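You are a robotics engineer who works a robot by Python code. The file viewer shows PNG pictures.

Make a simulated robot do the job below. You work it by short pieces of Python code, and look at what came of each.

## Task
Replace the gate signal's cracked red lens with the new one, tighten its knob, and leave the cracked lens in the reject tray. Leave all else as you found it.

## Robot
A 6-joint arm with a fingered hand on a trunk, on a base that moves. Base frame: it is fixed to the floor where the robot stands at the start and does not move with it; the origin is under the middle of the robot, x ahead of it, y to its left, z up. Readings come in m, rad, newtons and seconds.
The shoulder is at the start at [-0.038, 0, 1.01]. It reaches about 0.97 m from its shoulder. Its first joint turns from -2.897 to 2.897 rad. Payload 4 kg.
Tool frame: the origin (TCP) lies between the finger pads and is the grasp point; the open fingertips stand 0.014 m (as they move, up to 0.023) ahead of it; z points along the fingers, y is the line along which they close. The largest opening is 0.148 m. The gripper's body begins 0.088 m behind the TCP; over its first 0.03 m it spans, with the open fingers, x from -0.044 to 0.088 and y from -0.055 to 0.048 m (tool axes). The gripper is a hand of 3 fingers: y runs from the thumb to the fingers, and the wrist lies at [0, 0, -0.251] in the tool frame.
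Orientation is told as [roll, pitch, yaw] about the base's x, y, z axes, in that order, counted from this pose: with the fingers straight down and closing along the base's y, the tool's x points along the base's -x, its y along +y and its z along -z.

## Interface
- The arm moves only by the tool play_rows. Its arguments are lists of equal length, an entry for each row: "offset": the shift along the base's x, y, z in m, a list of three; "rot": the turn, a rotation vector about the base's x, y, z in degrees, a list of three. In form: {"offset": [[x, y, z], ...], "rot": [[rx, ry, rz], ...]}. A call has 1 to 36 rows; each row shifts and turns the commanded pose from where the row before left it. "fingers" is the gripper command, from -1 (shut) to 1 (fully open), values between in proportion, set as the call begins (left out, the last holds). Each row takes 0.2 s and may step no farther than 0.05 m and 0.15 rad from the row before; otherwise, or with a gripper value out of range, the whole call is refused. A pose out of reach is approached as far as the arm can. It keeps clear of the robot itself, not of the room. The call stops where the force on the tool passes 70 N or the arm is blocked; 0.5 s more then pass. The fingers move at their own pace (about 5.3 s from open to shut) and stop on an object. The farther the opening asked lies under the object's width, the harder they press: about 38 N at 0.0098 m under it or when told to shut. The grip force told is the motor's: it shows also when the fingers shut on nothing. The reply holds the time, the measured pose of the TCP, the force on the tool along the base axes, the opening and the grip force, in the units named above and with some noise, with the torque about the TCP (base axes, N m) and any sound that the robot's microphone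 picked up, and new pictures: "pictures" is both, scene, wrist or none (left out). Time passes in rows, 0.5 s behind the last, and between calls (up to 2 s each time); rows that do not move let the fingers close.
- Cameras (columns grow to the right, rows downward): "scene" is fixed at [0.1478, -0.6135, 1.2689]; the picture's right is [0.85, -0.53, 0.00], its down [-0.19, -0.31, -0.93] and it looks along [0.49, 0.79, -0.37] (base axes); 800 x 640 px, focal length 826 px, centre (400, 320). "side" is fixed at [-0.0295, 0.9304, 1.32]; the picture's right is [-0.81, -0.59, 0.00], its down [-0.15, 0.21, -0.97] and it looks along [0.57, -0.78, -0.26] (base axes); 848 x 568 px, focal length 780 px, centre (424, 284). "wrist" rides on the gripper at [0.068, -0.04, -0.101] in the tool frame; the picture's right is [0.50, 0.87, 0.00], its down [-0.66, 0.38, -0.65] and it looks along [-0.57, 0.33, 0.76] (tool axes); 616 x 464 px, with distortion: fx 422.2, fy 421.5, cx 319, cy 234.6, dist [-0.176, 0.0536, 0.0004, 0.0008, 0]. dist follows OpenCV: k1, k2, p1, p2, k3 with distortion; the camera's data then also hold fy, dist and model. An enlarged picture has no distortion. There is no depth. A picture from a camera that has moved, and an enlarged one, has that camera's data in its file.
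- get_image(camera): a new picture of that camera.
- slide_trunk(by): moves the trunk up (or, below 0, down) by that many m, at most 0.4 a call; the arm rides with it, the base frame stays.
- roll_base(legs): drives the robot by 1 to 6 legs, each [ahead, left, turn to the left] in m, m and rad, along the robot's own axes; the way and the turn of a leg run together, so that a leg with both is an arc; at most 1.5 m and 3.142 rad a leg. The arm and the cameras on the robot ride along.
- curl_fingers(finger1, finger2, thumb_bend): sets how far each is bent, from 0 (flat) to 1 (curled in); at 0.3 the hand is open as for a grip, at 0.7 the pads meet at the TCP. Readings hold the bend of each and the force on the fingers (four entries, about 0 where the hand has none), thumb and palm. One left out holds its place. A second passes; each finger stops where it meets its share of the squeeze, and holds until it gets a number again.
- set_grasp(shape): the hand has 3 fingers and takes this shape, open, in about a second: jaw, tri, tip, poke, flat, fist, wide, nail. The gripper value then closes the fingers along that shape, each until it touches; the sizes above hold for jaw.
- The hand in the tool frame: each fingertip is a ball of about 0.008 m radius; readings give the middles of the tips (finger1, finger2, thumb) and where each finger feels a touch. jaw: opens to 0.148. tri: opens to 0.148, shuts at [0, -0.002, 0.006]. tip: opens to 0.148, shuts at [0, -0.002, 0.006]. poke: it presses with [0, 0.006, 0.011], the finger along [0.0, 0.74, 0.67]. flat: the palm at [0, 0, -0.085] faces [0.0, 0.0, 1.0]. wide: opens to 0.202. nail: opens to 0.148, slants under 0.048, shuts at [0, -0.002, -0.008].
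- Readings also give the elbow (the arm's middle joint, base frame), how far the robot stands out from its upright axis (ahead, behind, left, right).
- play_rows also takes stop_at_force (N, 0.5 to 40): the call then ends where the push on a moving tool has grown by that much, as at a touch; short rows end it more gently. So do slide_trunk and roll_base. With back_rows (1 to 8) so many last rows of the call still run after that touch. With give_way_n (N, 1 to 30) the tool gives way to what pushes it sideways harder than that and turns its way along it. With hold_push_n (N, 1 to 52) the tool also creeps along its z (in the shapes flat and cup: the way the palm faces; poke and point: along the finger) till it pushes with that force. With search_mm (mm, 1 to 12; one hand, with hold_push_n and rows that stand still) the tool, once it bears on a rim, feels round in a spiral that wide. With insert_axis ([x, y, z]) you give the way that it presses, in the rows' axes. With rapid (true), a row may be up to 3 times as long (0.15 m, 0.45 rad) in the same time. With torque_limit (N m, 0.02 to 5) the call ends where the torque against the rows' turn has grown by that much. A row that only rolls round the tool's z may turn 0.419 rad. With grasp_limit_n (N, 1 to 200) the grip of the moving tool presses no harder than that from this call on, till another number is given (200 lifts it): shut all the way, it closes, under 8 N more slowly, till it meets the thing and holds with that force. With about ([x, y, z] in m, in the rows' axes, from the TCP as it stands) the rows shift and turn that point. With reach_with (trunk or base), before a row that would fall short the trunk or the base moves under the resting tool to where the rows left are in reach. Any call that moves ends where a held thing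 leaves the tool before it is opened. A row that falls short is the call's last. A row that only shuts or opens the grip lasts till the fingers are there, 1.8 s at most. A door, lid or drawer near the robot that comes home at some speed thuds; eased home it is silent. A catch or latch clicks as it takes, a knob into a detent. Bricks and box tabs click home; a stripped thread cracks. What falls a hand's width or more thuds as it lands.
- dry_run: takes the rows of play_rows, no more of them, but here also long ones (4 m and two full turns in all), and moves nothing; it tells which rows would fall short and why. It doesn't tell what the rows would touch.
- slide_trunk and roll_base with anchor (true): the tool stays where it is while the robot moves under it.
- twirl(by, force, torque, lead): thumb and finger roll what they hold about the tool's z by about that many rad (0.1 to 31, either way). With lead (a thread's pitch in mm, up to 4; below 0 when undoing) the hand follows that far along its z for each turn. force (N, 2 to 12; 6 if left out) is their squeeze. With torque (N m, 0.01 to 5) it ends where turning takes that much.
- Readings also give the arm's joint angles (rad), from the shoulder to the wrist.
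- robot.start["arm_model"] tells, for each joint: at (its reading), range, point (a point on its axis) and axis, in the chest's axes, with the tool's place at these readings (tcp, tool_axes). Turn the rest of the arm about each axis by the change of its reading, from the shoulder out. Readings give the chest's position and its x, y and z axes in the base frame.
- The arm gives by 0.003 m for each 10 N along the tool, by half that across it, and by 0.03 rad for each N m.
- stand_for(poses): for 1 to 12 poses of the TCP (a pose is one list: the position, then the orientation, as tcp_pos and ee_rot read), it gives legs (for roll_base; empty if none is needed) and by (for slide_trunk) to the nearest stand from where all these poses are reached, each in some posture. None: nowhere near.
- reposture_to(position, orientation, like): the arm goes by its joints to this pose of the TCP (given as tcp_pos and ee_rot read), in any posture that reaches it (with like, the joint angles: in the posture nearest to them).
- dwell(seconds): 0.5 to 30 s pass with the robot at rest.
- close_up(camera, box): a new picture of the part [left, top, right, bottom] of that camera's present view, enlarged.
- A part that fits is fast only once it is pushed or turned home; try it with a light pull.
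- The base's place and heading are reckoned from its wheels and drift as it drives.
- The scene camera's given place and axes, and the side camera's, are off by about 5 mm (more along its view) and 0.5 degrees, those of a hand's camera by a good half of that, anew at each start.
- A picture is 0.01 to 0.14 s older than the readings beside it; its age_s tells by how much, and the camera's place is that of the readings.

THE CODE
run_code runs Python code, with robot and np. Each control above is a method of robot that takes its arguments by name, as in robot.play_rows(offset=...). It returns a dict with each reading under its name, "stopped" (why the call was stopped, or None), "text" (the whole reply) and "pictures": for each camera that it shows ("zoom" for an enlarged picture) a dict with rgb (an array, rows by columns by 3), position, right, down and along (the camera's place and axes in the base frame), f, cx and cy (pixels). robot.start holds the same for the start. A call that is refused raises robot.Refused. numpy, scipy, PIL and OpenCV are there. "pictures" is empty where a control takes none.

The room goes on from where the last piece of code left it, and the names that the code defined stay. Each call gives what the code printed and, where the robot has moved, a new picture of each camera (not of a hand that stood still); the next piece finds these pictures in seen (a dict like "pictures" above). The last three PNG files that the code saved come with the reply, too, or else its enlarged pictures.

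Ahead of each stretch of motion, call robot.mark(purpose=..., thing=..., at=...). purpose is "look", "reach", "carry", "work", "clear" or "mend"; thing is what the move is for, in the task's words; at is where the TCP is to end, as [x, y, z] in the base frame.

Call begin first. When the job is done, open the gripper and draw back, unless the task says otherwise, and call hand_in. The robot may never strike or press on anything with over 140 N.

Request:
begin()

```text
The code runs in /workdir/runs/start0.
t: 0.0
tcp_pos: [0.3346, 0.0856, 1.1136]
ee_rot: [0.001, 0.0, -0.001]
wrist_force: [0.1, -0.5, 0.3]
ft_torque: [-0.02, -0.03, -0.01]
gripper_width: 0.1478
gripper_force: 0.0
shape: jaw
bend: [0.3, 0.3, 0.3]
finger forces: [0.0, 0.0, 0.1, 0.0, 0.0, 0.1]
fingertips: [[0.0705, 0.0417, 0.0062], [-0.0713, 0.0407, 0.0065], [0.0002, -0.0822, 0.0057]]
joint angles: [-0.281, -0.194, 0.0, 1.747, -0.054, 1.403, -1.286]
elbow: [0.0019, -0.0095, 1.3821]
trunk travel left (down, up): [-0.16, 0.157]
robot x, y, heading: [-0.0007, -0.001, 0.001]
stands out: [0.417, 0.315, 0.358, 0.26]
chest position: [-0.0681, 0.0001, 1.0155]
chest axes: [[0.9813, 0.0, -0.1927], [0.0, 1.0, 0.0], [0.1927, 0.0, 0.9813]]
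at 0 s; pictures: scene, wrist, side
```

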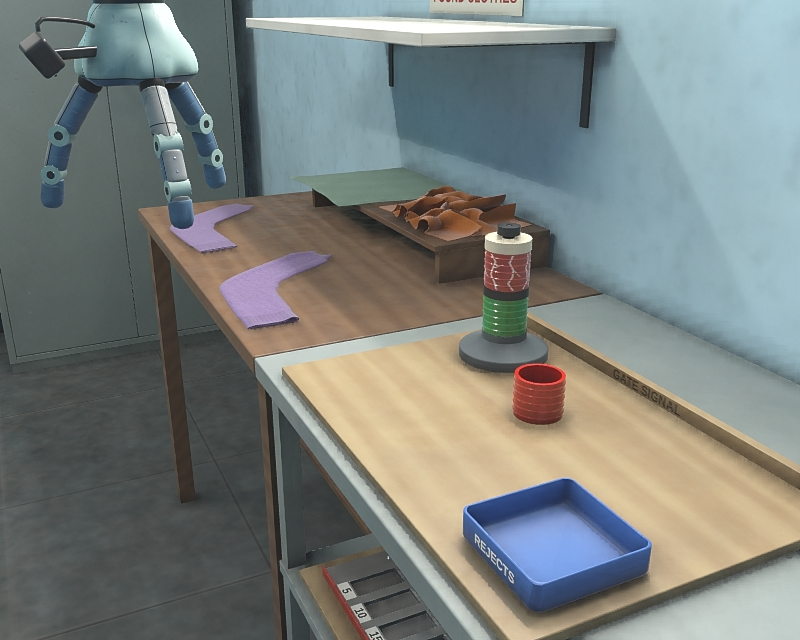

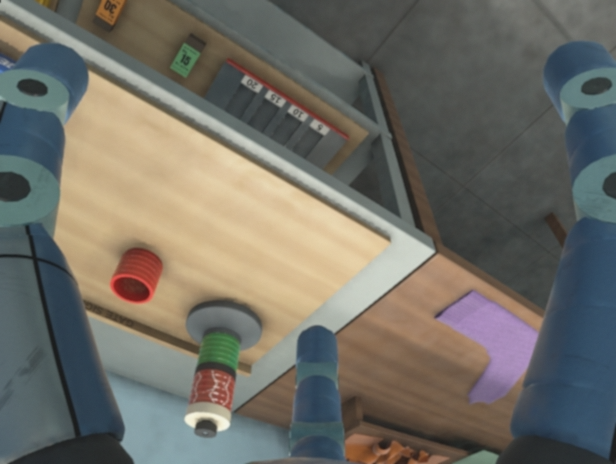

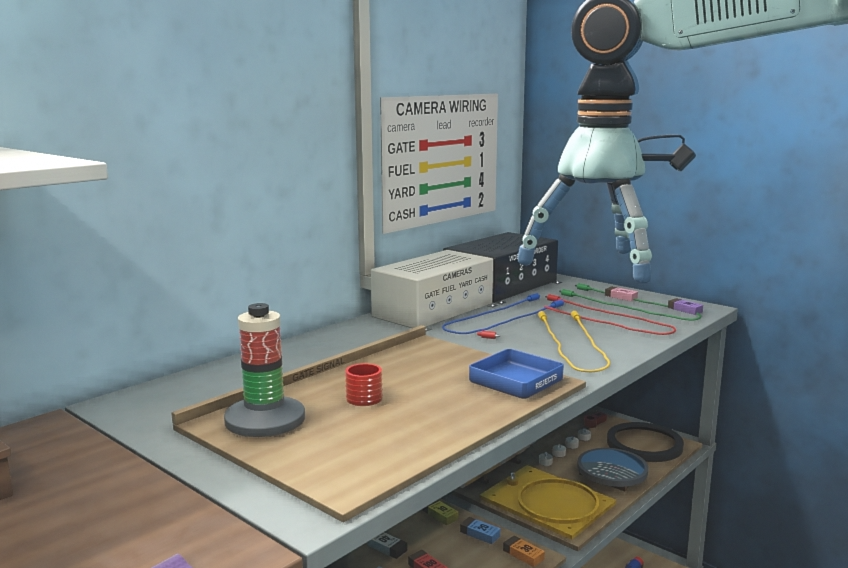

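```python
print(robot.start.keys())
for k,v in robot.start.items():
    if k not in('pictures','text'): print(k,v)
for c,p in robot.start['pictures'].items():
    print(c,{k:v for k,v in p.items() if k!='rgb'})
z1=robot.close_up(camera='scene',box=[430,210,630,370+0])
z2=robot.close_up(camera='side',box=[170,290,390,440])
for z in (z1,z2):
    print({k:v for k,v in z['pictures']['zoom'].items() if k!='rgb'}, z['pictures']['zoom']['rgb'].shape)
```

```text
dict_keys(['stopped', 'text', 't', 'tcp_pos', 'ee_rot', 'wrist_force', 'ft_torque', 'gripper_width', 'gripper_force', 'shape', 'bend', 'finger forces', 'fingertips', 'joint angles', 'elbow', 'trunk travel left (down, up)', 'robot x, y, heading', 'stands out', 'chest position', 'chest axes', 'pictures', 'arm_model'])
stopped None
t 0.0
tcp_pos [0.3346, 0.0856, 1.1136]
ee_rot [0.001, 0.0, -0.001]
wrist_force [0.1, -0.5, 0.3]
ft_torque [-0.02, -0.03, -0.01]
gripper_width 0.1478
gripper_force 0.0
shape jaw
bend [0.3, 0.3, 0.3]
finger forces [0.0, 0.0, 0.1, 0.0, 0.0, 0.1]
fingertips [[0.0705, 0.0417, 0.0062], [-0.0713, 0.0407, 0.0065], [0.0002, -0.0822, 0.0057]]
joint angles [-0.281, -0.194, 0.0, 1.747, -0.054, 1.403, -1.286]
elbow [0.0019, -0.0095, 1.3821]
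trunk travel left (down, up) [-0.16, 0.157]
robot x, y, heading [-0.0007, -0.001, 0.001]
stands out [0.417, 0.315, 0.358, 0.26]
chest position [-0.0681, 0.0001, 1.0155]
chest axes [[0.9813, 0.0, -0.1927], [0.0, 1.0, 0.0], [0.1927, 0.0, 0.9813]]
arm_model {'at': [-0.28065, -0.19443, 0.0, 1.7469, -0.05428, 1.4029, -1.28596], 'range': [[-2.86234, 2.86234], [-1.46608, 2.05949], [0.0, 0.0], [0.03491, 2.56563], [-2.86234, 2.86234], [-2.00713, 2.00713], [-3.00197, 3.00197]], 'point': [[0.03, 0.0, -0.1675], [0.03, 0.0, 0.0], [0.0091, -0.006, 0.1102], [-0.0037, -0.0097, 0.3747], [0.1019, 0.0207, 0.4147], [0.3277, 0.0858, 0.419], [0.3412, 0.0858, 0.3503]], 'axis': [[0.0, 0.0, -1.0], [-0.2769, 0.9609, 0.0], [0.0, 0.0, 0.0], [-0.2769, 0.9609, 0.0], [0.9607, 0.2769, 0.0183], [-0.2756, 0.9597, -0.0542], [0.1927, -0.0001, -0.9813]], 'slides': [False, False, False, False, False, False, False], 'tcp': [0.376, 0.0858, 0.173], 'tool_axes': [[-0.9813, 0.0001, -0.1927], [0.0001, 1.0, 0.0], [0.1927, -0.0001, -0.9813]]}
scene {'position': array([ 0.1478, -0.6135,  1.2689]), 'right': array([ 0.8505, -0.5259,  0.    ]), 'down': array([-0.1947, -0.3148, -0.929 ]), 'along': array([ 0.4885,  0.7901, -0.3702]), 'f': 826.0, 'cx': 400.0, 'cy': 320.0, 'age_s': 0.079}
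wrist {'position': array([0.2652, 0.0453, 1.2156]), 'right': array([-5.012e-01,  8.653e-01, -8.000e-04]), 'down': array([0.6542, 0.3796, 0.6542]), 'along': array([ 0.5665,  0.3273, -0.7564]), 'f': 422.2, 'cx': 319.0, 'cy': 234.6, 'fy': 421.5, 'dist': array([-0.176 ,  0.0536,  0.0004,  0.0008,  0.    ]), 'model': 'radial', 'age_s': 0.097}
side {'position': array([-0.0295,  0.9304,  1.32  ]), 'right': array([-0.8085, -0.5885,  0.    ]), 'down': array([-0.1532,  0.2105, -0.9655]), 'along': array([ 0.5682, -0.7806, -0.2603]), 'f': 780.3, 'cx': 424.0, 'cy': 284.0, 'age_s': 0.096}
{'position': array([ 0.1478, -0.6135,  1.2689]), 'right': array([ 0.8505, -0.5259,  0.    ]), 'down': array([-0.1947, -0.3148, -0.929 ]), 'along': array([ 0.4885,  0.7901, -0.3702]), 'f': 3303.9, 'cx': -120.0, 'cy': 440.0, 'age_s': 0.079} (640, 800, 3)
{'position': array([-0.0295,  0.9304,  1.32  ]), 'right': array([-0.8085, -0.5885,  0.    ]), 'down': array([-0.1532,  0.2105, -0.9655]), 'along': array([ 0.5682, -0.7806, -0.2603]), 'f': 2954.7, 'cx': 969.3, 'cy': -22.7, 'age_s': 0.096} (568, 848, 3)
at 0 s; pictures: 002_zoom.png, 003_zoom.png
```

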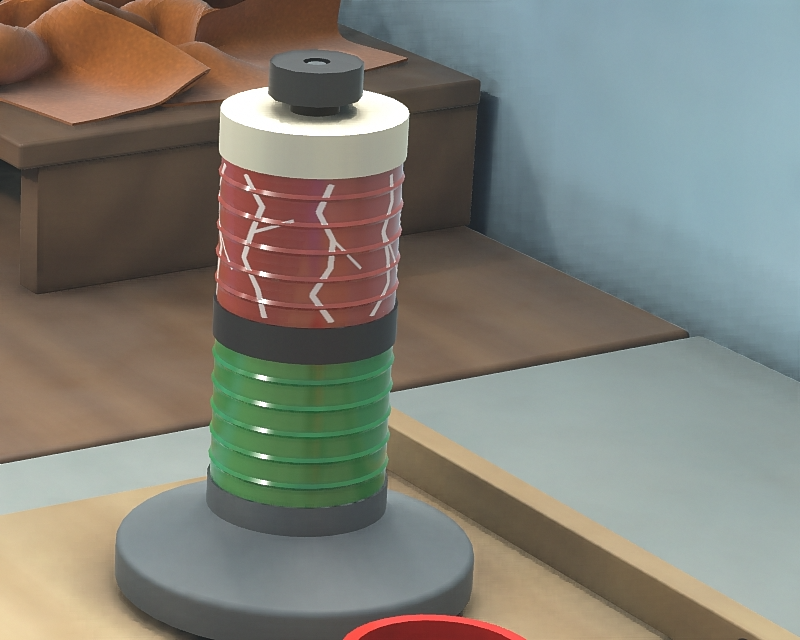

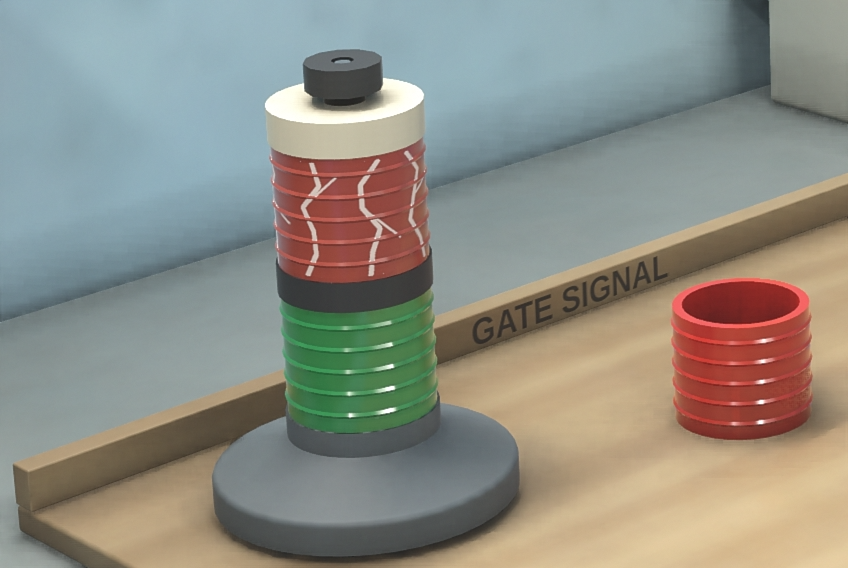

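```python
from PIL import Image
Z={}
Z['s_tower']=z1['pictures']['zoom']; Z['d_tower']=z2['pictures']['zoom']
Z['s_top']=robot.close_up(camera='scene',box=[458,215,558,295])['pictures']['zoom']
Z['d_top']=robot.close_up(camera='side',box=[205,296,315,370])['pictures']['zoom']
Z['w_top']=robot.close_up(camera='wrist',box=[110,280,330,446])['pictures']['zoom']
```

```text
at 0 s; pictures: 004_zoom.png, 005_zoom.png, 006_zoom.png
```

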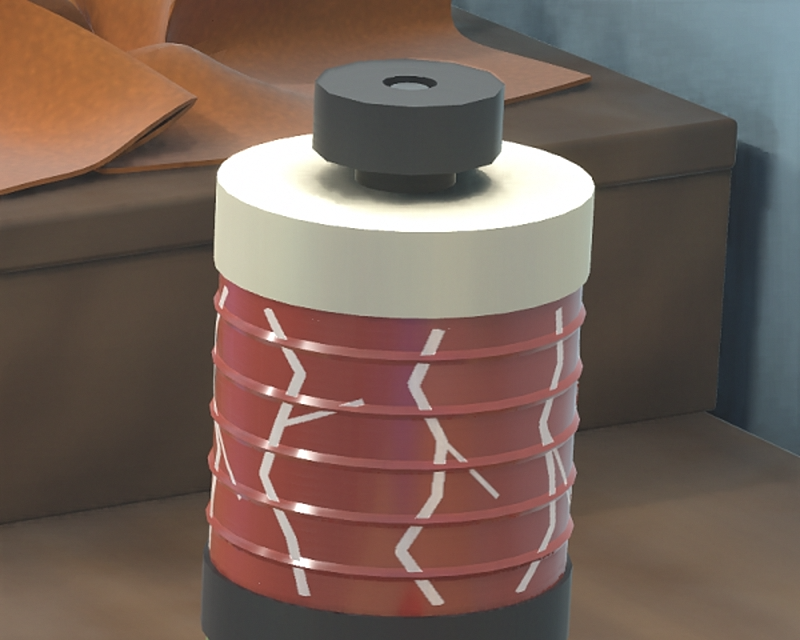

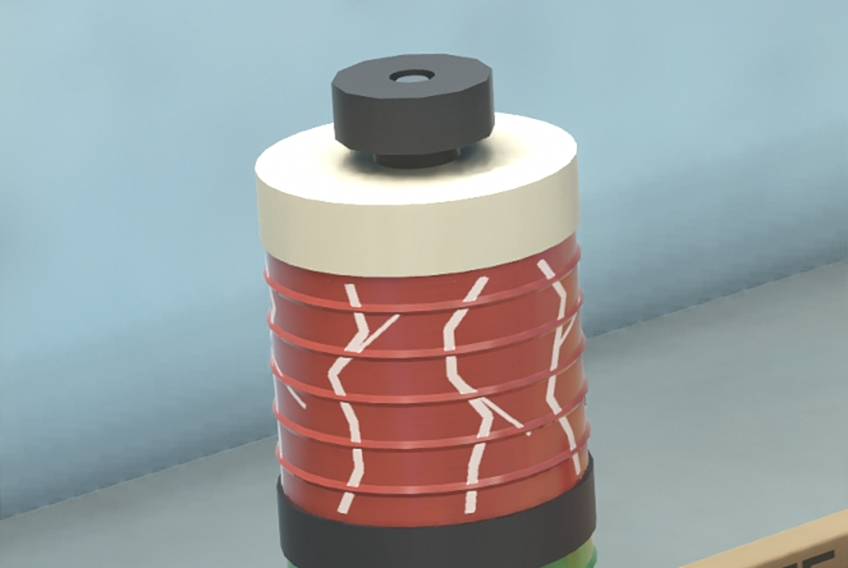

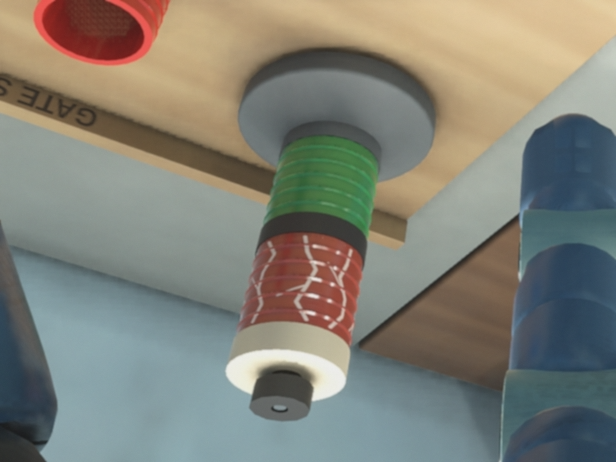

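```python
Z['s_new']=robot.close_up(camera='scene',box=[490,354,590,434])['pictures']['zoom']
Z['d_new']=robot.close_up(camera='side',box=[310,348,420,422])['pictures']['zoom']
Z['w_new']=robot.close_up(camera='wrist',box=[80,232,192,316])['pictures']['zoom']
def ray(p,u,v):
    d=np.array(p['along'])+np.array(p['right'])*(u-p['cx'])/p['f']+np.array(p['down'])*(v-p['cy'])/p.get('fy',p['f'])
    return np.array(p['position']),d/np.linalg.norm(d)
def tri(obs):
    A=np.zeros((3,3));b=np.zeros(3);R=[]
    for p,u,v in obs:
        o,d=ray(p,u,v);M=np.eye(3)-np.outer(d,d);A+=M;b+=M@o;R.append((o,M))
    x=np.linalg.solve(A,b)
    return x,[np.round(M@(x-o),4) for o,M in R]
def proj(p,X):
    X=np.atleast_2d(X)-np.array(p['position'])
    z=X@np.array(p['along']);x=X@np.array(p['right'])/z;y=X@np.array(p['down'])/z
    if p.get('dist') is not None:
        k1,k2,p1,p2,k3=p['dist'];r2=x*x+y*y;s=1+k1*r2+k2*r2*r2+k3*r2**3
        x,y=x*s+2*p1*x*y+p2*(r2+2*x*x),y*s+p1*(r2+2*y*y)+2*p2*x*y
    return np.c_[p['cx']+p['f']*x,p['cy']+p.get('fy',p['f'])*y]
def onz(p,u,v,z):
    o,d=ray(p,u,v);return o+d*(z-o[2])/d[2]
print({k:v for k,v in Z['w_top'].items() if k!='rgb'})
print(tri([(Z['s_top'],409,82),(Z['d_top'],412,76),(Z['w_top'],280,408)]))
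print(tri([(Z['s_top'],409,82),(Z['d_top'],412,76)]))
```

```text
{'position': array([0.2652, 0.0453, 1.2156]), 'right': array([-5.012e-01,  8.653e-01, -8.000e-04]), 'down': array([0.6542, 0.3796, 0.6542]), 'along': array([ 0.5665,  0.3273, -0.7564]), 'f': 1048.5, 'cx': 578.0, 'cy': -113.2, 'age_s': 0.097}
(array([0.80910891, 0.1881087 , 0.99013192]), [array([ 0.0008, -0.0004,  0.0006]), array([-0.001 , -0.0004, -0.0018]), array([0.0002, 0.0008, 0.0011])])
(array([0.8091379 , 0.18889972, 0.9907147 ]), [array([0.0005, 0.    , 0.0013]), array([-0.0005, -0.    , -0.0013])])
at 0 s; pictures: 007_zoom.png, 008_zoom.png, 009_zoom.png
```

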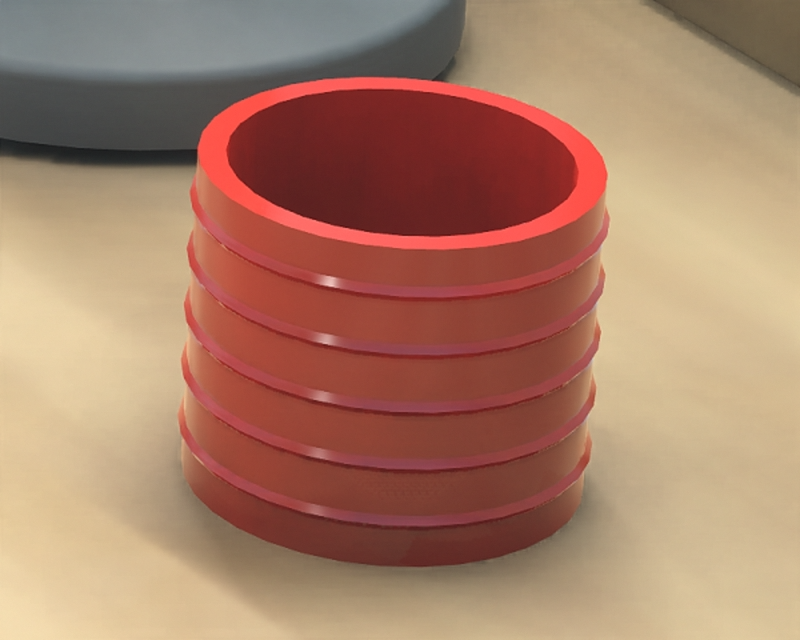

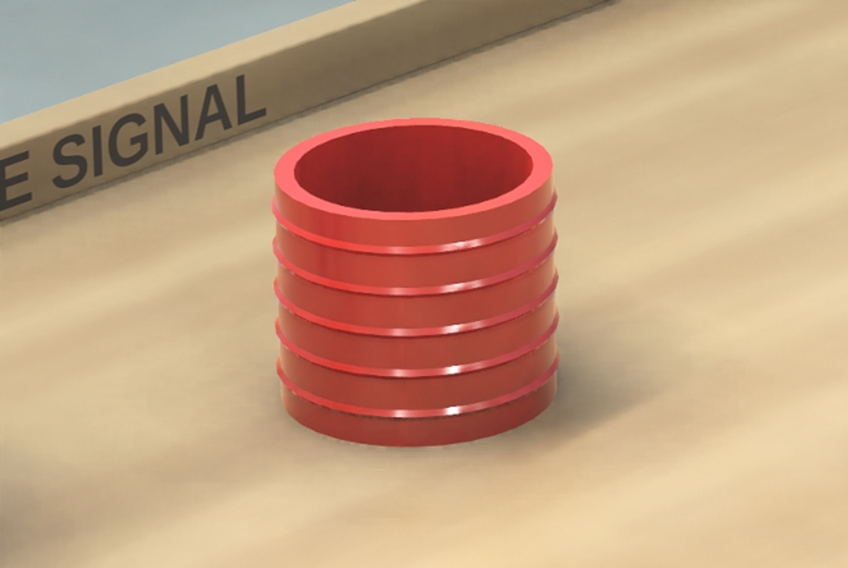

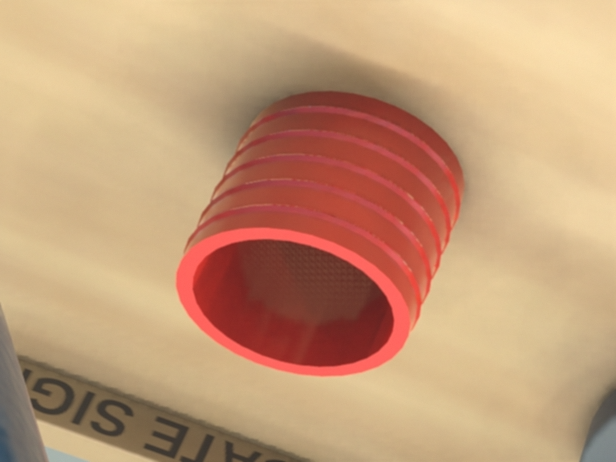

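```python
S=robot.start['pictures']
print('newlens top',tri([(Z['s_new'],402,163),(Z['d_new'],413,169),(Z['w_new'],294,302)]))
K=np.array([0.8091,0.1885,0.9904])
N,_=tri([(Z['s_new'],402,163),(Z['d_new'],413,169),(Z['w_new'],294,302)])
def width(p,X,du):
    return du*((X-p['position'])@p['along'])/p['f']
def angw(p,X,a,b):
    o,d1=ray(p,*a);_,d2=ray(p,*b);D=np.linalg.norm(X-o);return 2*D*np.sin(np.arccos(d1@d2)/2)
print('knob d',angw(Z['s_top'],K,(314,82),(504,88)),angw(Z['d_top'],K,(332,82),(493,72)))
print('hole d',angw(Z['s_top'],K,(383,82),(435,84)))
print('neck d',angw(Z['s_top'],K,(356,178),(457,180)))
print('cap d',angw(Z['s_top'],K-[0,0,.017],(217,176),(595,187)),angw(Z['d_top'],K-[0,0,.017],(255,168),(577,148)))
print('new d',angw(Z['s_new'],N,(197,155),(607,175)),angw(Z['d_new'],N,(274,173),(553,166)),'inner',angw(Z['s_new'],N,(228,155),(577,172)))
# heights from the near-edge points of circles about a vertical axis
def nearz(p,C,r,u,v):
    o,d=ray(p,u,v)
    # intersect with cylinder
    oc=o[:2]-C[:2];a=d[:2]@d[:2];b=2*oc@d[:2];c=oc@oc-r*r
    disc=b*b-4*a*c
    t=(-b-np.sqrt(max(disc,0)))/(2*a);return (o+t*d)[2]
def axz(p,C,u,v):
    o,d=ray(p,u,v);t=(C[:2]-o[:2])@d[:2]/(d[:2]@d[:2]);return o+t*d
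for nm,p,pts in [('s',Z['s_top'],[('knobtop',0,409,82),('knob top edge',.0145,405,106),('knob bottom',.0145,405,175),('neck bottom',.008,405,194),('cap top',.029,402,232),('cap bottom',.029,400,318),('ring top',.029,388,617)]),
                 ('d',Z['d_top'],[('knobtop',0,412,76),('knob top edge',.0145,414,98),('knob bottom',.0145,415,154),('neck bottom',.008,415,168),('cap top',.029,418,204),('cap bottom',.029,420,275),('ring top',.029,436,524)]),
                 ('s',Z['s_tower'],[('knobtop',0,317,61),('ring top',.029,304,328),('ring bot',.029,303,364),('green bot',.029,297,507),('base top',.029,296,536)]),
                 ('d',Z['d_tower'],[('knobtop',0,343,60),('ring top',.029,355,282),('ring bot',.029,356,312),('green bot',.029,364,433),('base top',.029,365,456),('base bot',.06,370,557)])]:
    for n,r,u,v in pts:
        print(nm,n,round(nearz(p,K,r,u,v),4))
for nm,p,pts in [('s',Z['s_new'],[('top',0,402,163),('top edge',.028,400,249),('bot',.028,385,566)]),('d',Z['d_new'],[('top',0,413,169),('top edge',.028,414,220),('bot',.028,418,446)])]:
    for n,r,u,v in pts:
        print(nm,n,round(nearz(p,N,r,u,v),4))
Z['s_tray']=robot.close_up(camera='scene',box=[450,465,660,633])['pictures']['zoom']
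Z['d_tray']=robot.close_up(camera='side',box=[455,330,595,424])['pictures']['zoom']
```

```text
newlens top (array([0.74069164, 0.0349829 , 0.85786838]), [array([ 0.0011, -0.0006,  0.0006]), array([-0.0015, -0.0007, -0.0012]), array([0.0004, 0.0013, 0.0005])])
knob d 0.030249257993056305 0.03006191273468402
hole d 0.008282059220236263
neck d 0.016097670306234855
cap d 0.06050311492931348 0.060340826403432704
new d 0.05839681037883301 0.05837242641988149 inner 0.049713753951917
s knobtop 0.9894
s knob top edge 0.9893
s knob bottom 0.978
s neck bottom 0.973
s cap top 0.9729
s cap bottom 0.9588
s ring top 0.9086
d knobtop 0.9921
d knob top edge 0.992
d knob bottom 0.981
d neck bottom 0.9762
d cap top 0.9757
d cap bottom 0.9618
d ring top 0.9121
s knobtop 0.9894
s ring top 0.9087
s ring bot 0.8963
s green bot 0.8462
s base top 0.8358
d knobtop 0.9922
d ring top 0.9117
d ring bot 0.8995
d green bot 0.8491
d base top 0.8394
d base bot 0.8112
s top 0.8571
s top edge 0.8569
s bot 0.8064
d top 0.8592
d top edge 0.8589
d bot 0.8088
at 0 s; pictures: 010_zoom.png, 011_zoom.png
```

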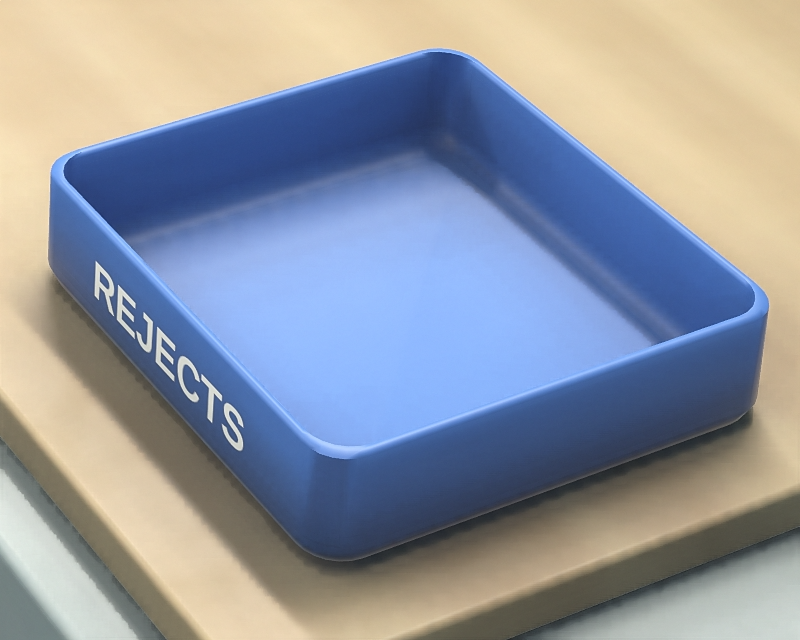

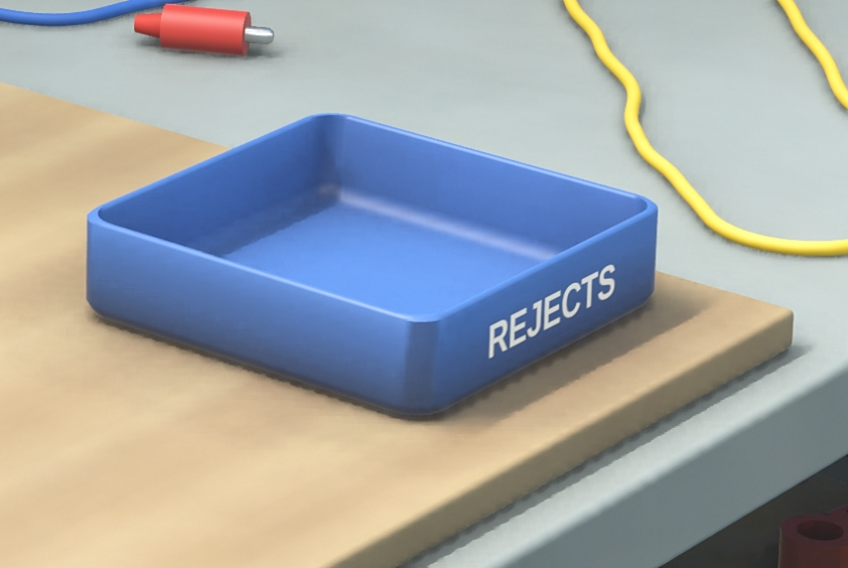

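```python
for n,a,b in [('tray near-left(+y,-x)',(56,163),(425,318)),('tray +x+y',(443,49),(89,214)),('tray +x-y',(765,298),(328,114)),('tray -x-y',(337,455),(655,205))]:
    print(n,tri([(Z['s_tray'],*a),(Z['d_tray'],*b)]))
for n,a,b in [('board -x+y',(283,369),(345,515)),('bench corner',(255,358),(305,557)),('bench back',(604,294),(66,409))]:
    print(n,tri([(S['scene'],*a),(S['side'],*b)]))
print('board -x-y',onz(S['side'],585,381,.8085),'board +x-y',onz(S['side'],425,336,.8085),'board +x+y',onz(S['side'],174,427,.8085))
print('bench far',onz(S['side'],737,308,.797))
print('shelf',tri([(S['scene'],421,34),(S['side'],106,163)]))
poses=[[0.809,0.188,0.985,0,0,0],[0.809,0.188,1.07,0,0,0],[0.809,0.188,0.935,0,0,0],[0.741,0.035,0.835,0,0,0],[0.58,-0.19,0.84,0,0,0],[0.62,0.18,0.82,0,0,0]]
r=robot.stand_for(poses=poses);print(r['text'])
```

```text
tray near-left(+y,-x) (array([ 0.526958  , -0.11187058,  0.83922036]), [array([0.0009, 0.0001, 0.0009]), array([-0.0009, -0.0001, -0.0009])])
tray +x+y (array([ 0.63930663, -0.12201733,  0.83924158]), [array([0.0013, 0.0001, 0.0016]), array([-0.0013, -0.0001, -0.0016])])
tray +x-y (array([ 0.62880218, -0.23593916,  0.83933202]), [array([0.0005, 0.    , 0.0005]), array([-0.0005, -0.    , -0.0005])])
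tray -x-y (array([ 0.51572985, -0.22541277,  0.83875355]), [array([0.0008, 0.0001, 0.0008]), array([-0.0008, -0.0001, -0.0008])])
board -x+y (array([0.53826709, 0.31073375, 0.80528304]), [array([0.001 , 0.0001, 0.001 ]), array([-0.001 , -0.0001, -0.001 ])])
bench corner (array([0.52989988, 0.38803568, 0.79347838]), [array([0.0011, 0.0001, 0.001 ]), array([-0.0011, -0.0001, -0.001 ])])
bench back (array([1.13360945, 0.32390843, 0.79209857]), [array([0.0001, 0.    , 0.0001]), array([-0.0001, -0.    , -0.0001])])
board -x-y [ 0.48470942 -0.2475518   0.8085    ] board +x-y [ 0.84802747 -0.27858552  0.8085    ] board +x+y [0.90538617 0.28292558 0.8085    ]
bench far [ 0.40184739 -0.89144751  0.797     ]
shelf (array([0.81292581, 0.40601764, 1.21594653]), [array([ 0.0003, -0.    ,  0.0029]), array([-0.0003,  0.    , -0.0029])])
legs: [[0.225, 0.15, 0.0]]
by: 0.1
at 0 s; pictures: scene, wrist, side
```

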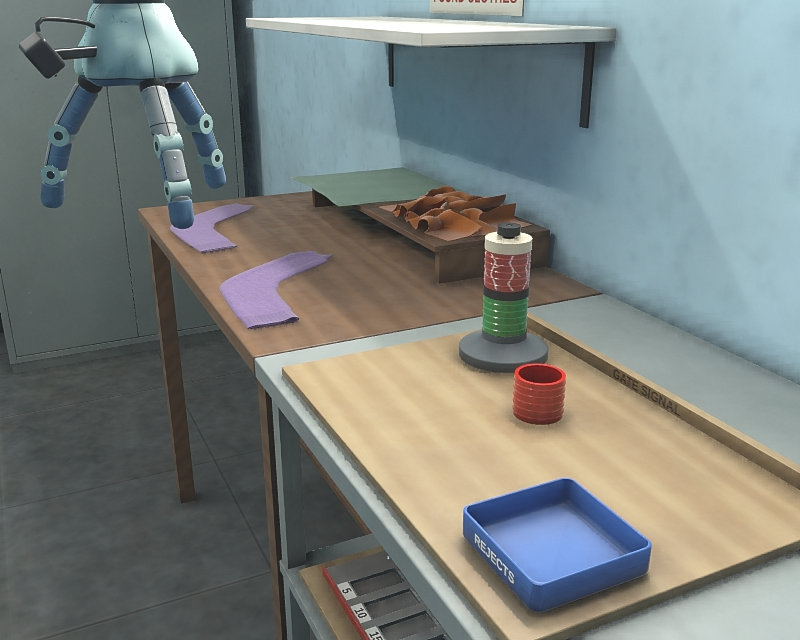

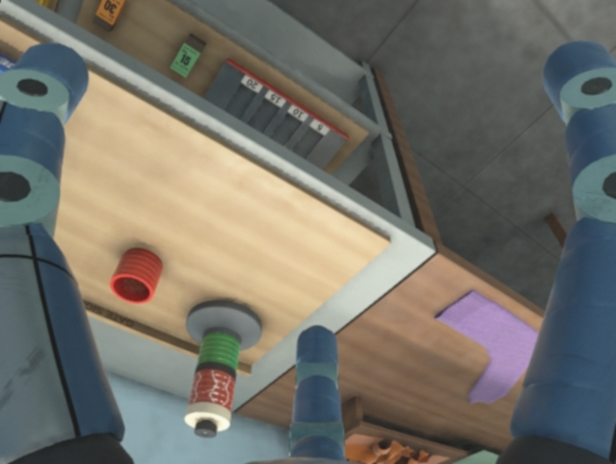

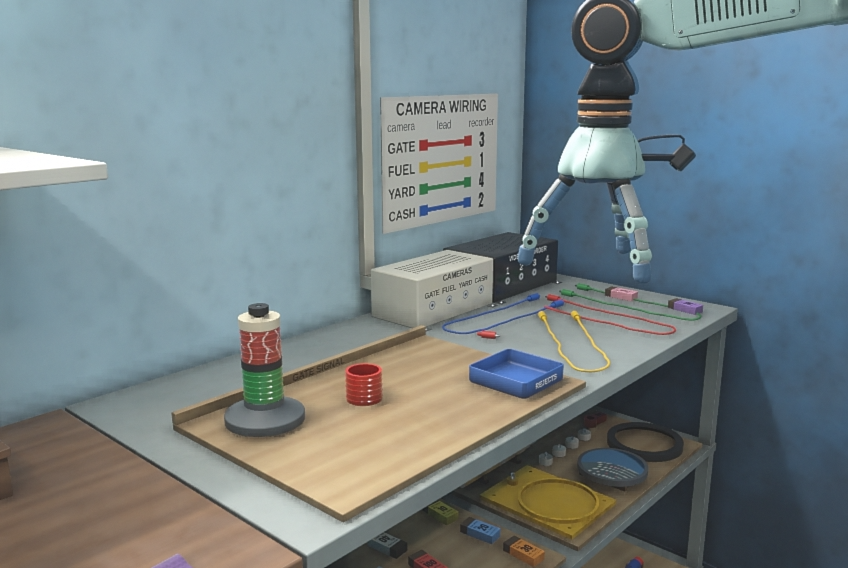

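```python
for x in (0.75,0.8,0.85,0.9,0.95,1.0,1.1):
    r=robot.stand_for(poses=[[x,0.188,1.0,0,0,0]]);print(x,r['text'].replace('\n',' | '))
poses=[[0.809,0.188,0.985,0,0,0],[0.809,0.188,1.04,0,0,0],[0.809,0.188,0.935,0,0,0],[0.741,0.035,0.835,0,0,0],[0.578,-0.174,0.84,0,0,0],[0.66,0.18,0.82,0,0,0]]
r=robot.stand_for(poses=poses);print(r['text'])
p0=np.array(robot.start['tcp_pos'])
for tgt in ([0.809,0.188,1.04],[0.809,0.188,0.935],[0.65,0.1,1.04],[0.62,0.05,1.04],[0.6,0.04,1.04]):
    r=robot.dry_run(offset=[list(np.array(tgt)-p0)],rot=[[0,0,0]]);print(tgt,r['text'])
```

```text
0.75 legs: [[0.225, 0.075, 0.0]] | by: 0.1
0.8 legs: [[0.225, 0.15, 0.0]] | by: 0.1
0.85 legs: [[0.225, 0.15, 0.0]] | by: 0.1
0.9 legs: None | by: None
0.95 legs: None | by: None
1.0 legs: None | by: None
1.1 legs: None | by: None
legs: [[0.225, 0.15, 0.0]]
by: 0.1
[0.809, 0.188, 1.04] would fall short: row 1 (row 1: the arm is stretched; short by 0.217 m and 0.0 rad; no clear posture reaches the last pose from here; it does with the base 0.2 m ahead and 0.0 to the left and the trunk moved by 0.15; with reach_with the robot looks for a place from which the rows are in reach)
fingertips at the last pose, as now bent (base frame): [[0.738, 0.229, 1.034], [0.88, 0.229, 1.034], [0.809, 0.106, 1.034]]
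[0.809, 0.188, 0.935] would fall short: row 1 (row 1: the arm is stretched; short by 0.197 m and 0.0 rad; no clear posture reaches the last pose from here; it does with the base 0.2 m ahead and 0.0 to the left and the trunk moved by 0.15; with reach_with the robot looks for a place from which the rows are in reach)
fingertips at the last pose, as now bent (base frame): [[0.738, 0.229, 0.929], [0.88, 0.229, 0.929], [0.809, 0.106, 0.929]]
[0.65, 0.1, 1.04] would fall short: row 1 (row 1: the arm is stretched; short by 0.031 m and 0.0 rad; the last pose is in reach with the trunk moved by 0.1 m; with reach_with the robot looks for a place from which the rows are in reach)
fingertips at the last pose, as now bent (base frame): [[0.579, 0.141, 1.034], [0.721, 0.141, 1.034], [0.65, 0.018, 1.034]]
[0.62, 0.05, 1.04] every row is in reach
fingertips at the last pose, as now bent (base frame): [[0.549, 0.091, 1.034], [0.691, 0.091, 1.034], [0.62, -0.032, 1.034]]
[0.6, 0.04, 1.04] every row is in reach
fingertips at the last pose, as now bent (base frame): [[0.529, 0.081, 1.034], [0.671, 0.081, 1.034], [0.6, -0.042, 1.034]]
at 0 s; pictures: scene, wrist, side
```

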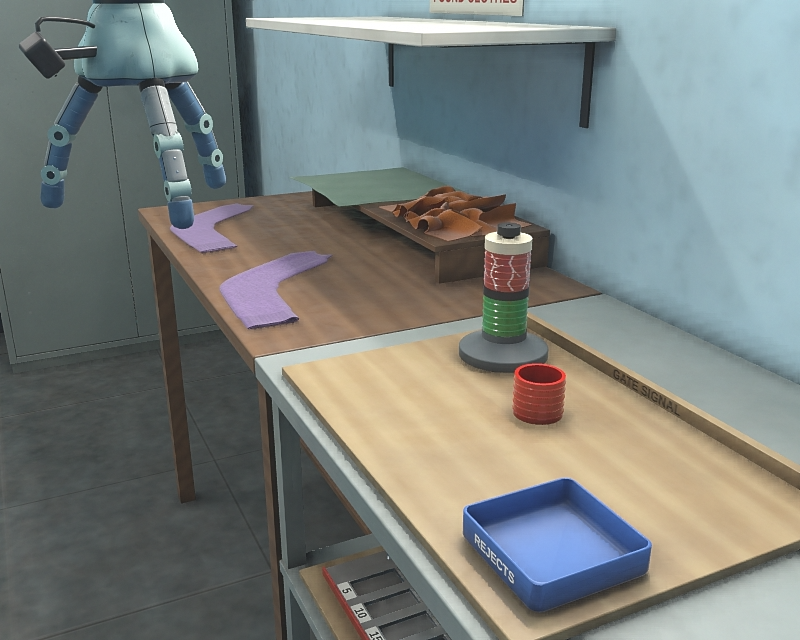

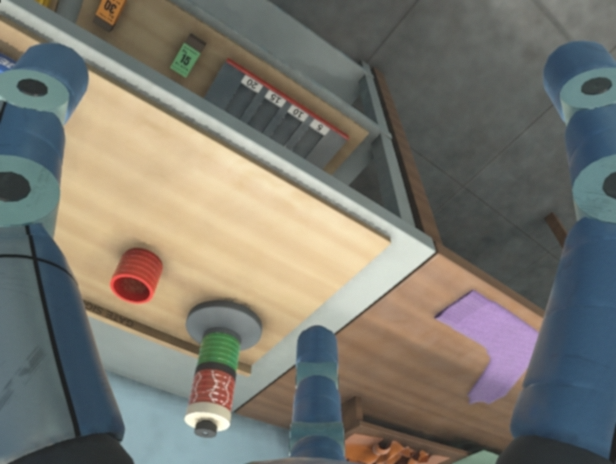

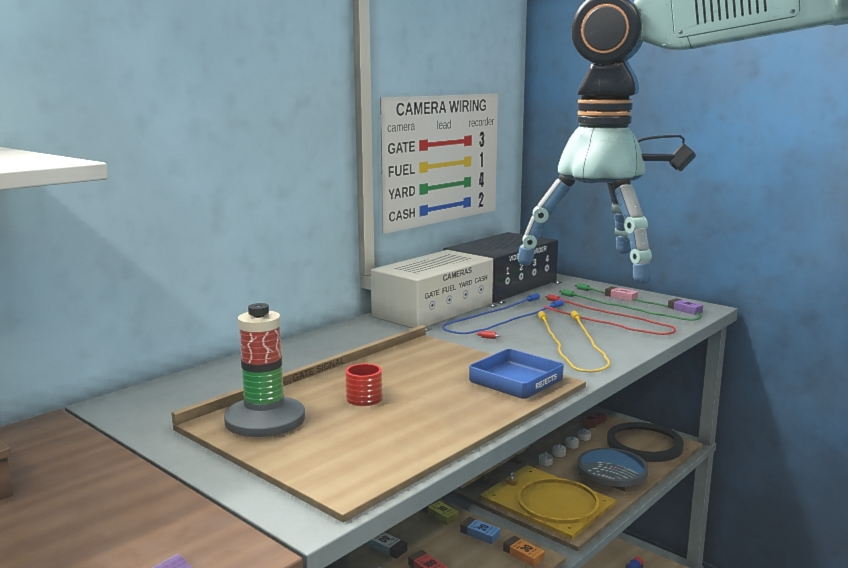

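```python
robot.mark(purpose='reach',thing='knob of the gate signal',at=[0.56,0.236,1.114])
r=robot.slide_trunk(by=0.1,anchor=True);print(r['text'])
r=robot.roll_base(legs=[[0.22,0.15,0.0]]);print(r['text'])
last=r
```

```text
t: 2.2
tcp_pos: [0.3342, 0.0856, 1.1132]
ee_rot: [0.001, 0.0, -0.001]
wrist_force: [0.3, -0.6, -0.4]
ft_torque: [-0.03, 0.01, 0.02]
gripper_width: 0.1478
gripper_force: 0.1
shape: jaw
bend: [0.3, 0.3, 0.3]
finger forces: [0.1, 0.0, 0.0, 0.0, 0.1, 0.0]
fingertips: [[0.0705, 0.0417, 0.0062], [-0.0713, 0.0407, 0.0065], [0.0002, -0.0822, 0.0057]]
joint angles: [-0.26, -0.12, 0.0, 2.002, -0.042, 1.117, -1.295]
elbow: [0.0205, -0.0024, 1.4795]
trunk travel left (down, up): [-0.26, 0.057]
robot x, y, heading: [-0.0008, -0.001, 0.001]
stands out: [0.417, 0.289, 0.358, 0.26]
chest position: [-0.0583, -0.0008, 1.112]
chest axes: [[0.9891, 0.0, -0.1473], [0.0, 1.0, 0.0], [0.1473, 0.0, 0.9891]]
t: 4.2
tcp_pos: [0.5491, 0.2321, 1.1143]
ee_rot: [0.001, -0.002, -0.003]
wrist_force: [0.5, -0.5, 0.5]
ft_torque: [0.01, -0.02, -0.04]
gripper_width: 0.1478
gripper_force: 0.2
shape: jaw
bend: [0.3, 0.3, 0.3]
finger forces: [0.0, 0.0, 0.0, 0.0, 0.0, 0.1]
fingertips: [[0.0705, 0.0417, 0.0062], [-0.0713, 0.0407, 0.0065], [0.0002, -0.0822, 0.0057]]
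joint angles: [-0.26, -0.122, 0.0, 2.0, -0.042, 1.119, -1.295]
elbow: [0.2343, 0.1457, 1.4833]
trunk travel left (down, up): [-0.259, 0.058]
robot x, y, heading: [0.2111, 0.1479, 0.001]
stands out: [0.417, 0.289, 0.357, 0.26]
chest position: [0.1551, 0.147, 1.112]
chest axes: [[0.9892, -0.0011, -0.1467], [0.0012, 1.0, 0.0006], [0.1467, -0.0008, 0.9892]]
at 4 s; pictures: scene, wrist, side
```

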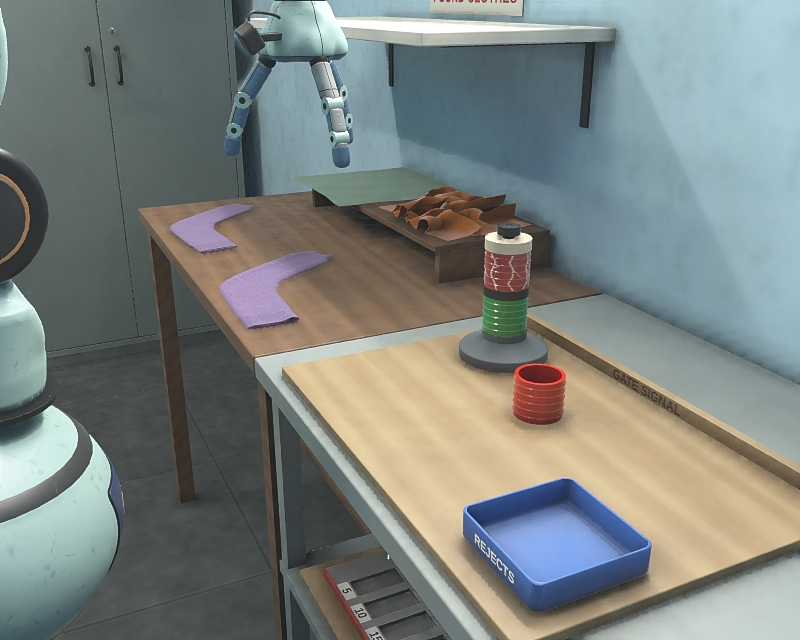

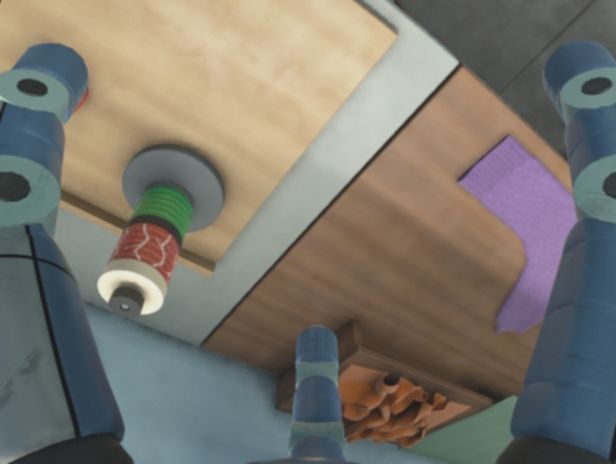

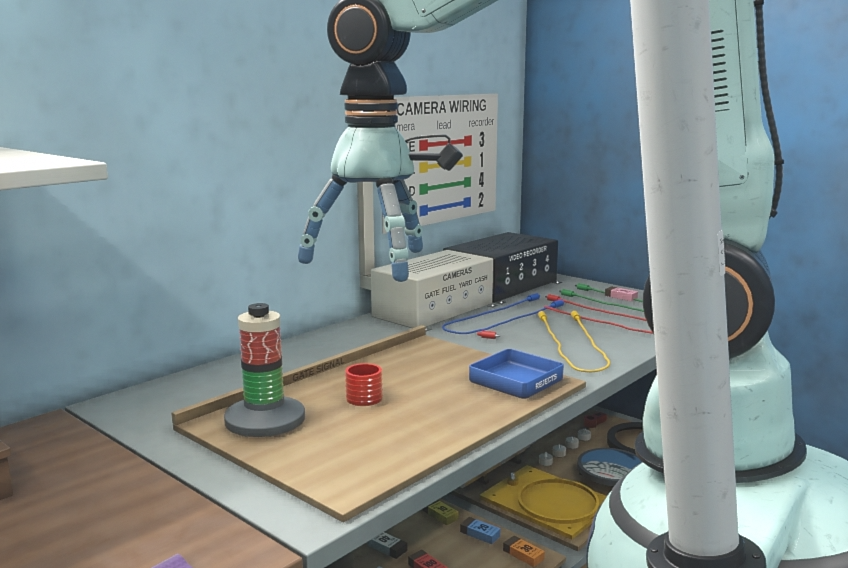

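```python
from scipy.spatial.transform import Rotation as Rot
import cv2
R0=np.diag([-1.,1.,-1.])
def Rtool(r): return Rot.from_euler('xyz',r['ee_rot']).as_matrix()@R0
def tipsW(r): return np.array(r['tcp_pos'])+np.array(r['fingertips'])@Rtool(r).T
p0=np.array(last['tcp_pos'])
for tgt in ([0.809,0.188,1.06],[0.809,0.188,0.935],[0.83,0.188,1.06],[0.741,0.035,0.835],[0.578,-0.174,0.84],[0.66,0.19,0.815]):
    r=robot.dry_run(offset=[list(np.array(tgt)-p0)],rot=[[0,0,0]]);print(tgt,r['text'].split('\n')[0])
def circ(C,r,n=90):
    a=np.linspace(0,2*np.pi,n);return np.array(C)+np.c_[r*np.cos(a),r*np.sin(a),0*a]
def draw(p,name,pts=(),balls=(),circles=()):
    im=np.ascontiguousarray(p['rgb']).copy()
    for X in pts:
        u,v=proj(p,X)[0];cv2.drawMarker(im,(int(round(u)),int(round(v))),(255,255,0),cv2.MARKER_CROSS,12,1)
    for X,rad in balls:
        u,v=proj(p,X)[0];rp=p['f']*rad/((X-p['position'])@p['along'])
        cv2.circle(im,(int(u*16),int(v*16)),int(rp*16),(255,255,0),1,cv2.LINE_AA,4)
    for C,rad in circles:
        cv2.polylines(im,[(proj(p,circ(C,rad))*16).astype(np.int32)],True,(0,255,255),1,cv2.LINE_AA,4)
    Image.fromarray(im).save(name)
T=tipsW(last)
a=robot.close_up(camera='scene',box=[210,70,370,198])['pictures']['zoom']
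b=robot.close_up(camera='side',box=[280,190,440,297])['pictures']['zoom']
c=robot.close_up(camera='wrist',box=[60,230,200,335])['pictures']['zoom']
Z['s_f1'],Z['d_f1'],Z['w_k1']=a,b,c
draw(a,'a.png',balls=[(t,.008) for t in T]);draw(b,'b.png',balls=[(t,.008) for t in T]);draw(c,'c.png',pts=[K],circles=[(K,.015),(K-[0,0,.0165],.030)])
```

```text
[0.809, 0.188, 1.06] every row is in reach
[0.809, 0.188, 0.935] every row is in reach
[0.83, 0.188, 1.06] every row is in reach
[0.741, 0.035, 0.835] every row is in reach
[0.578, -0.174, 0.84] every row is in reach
[0.66, 0.19, 0.815] every row is in reach
at 4 s; pictures: scene, wrist, side, a.png, b.png, c.png
```

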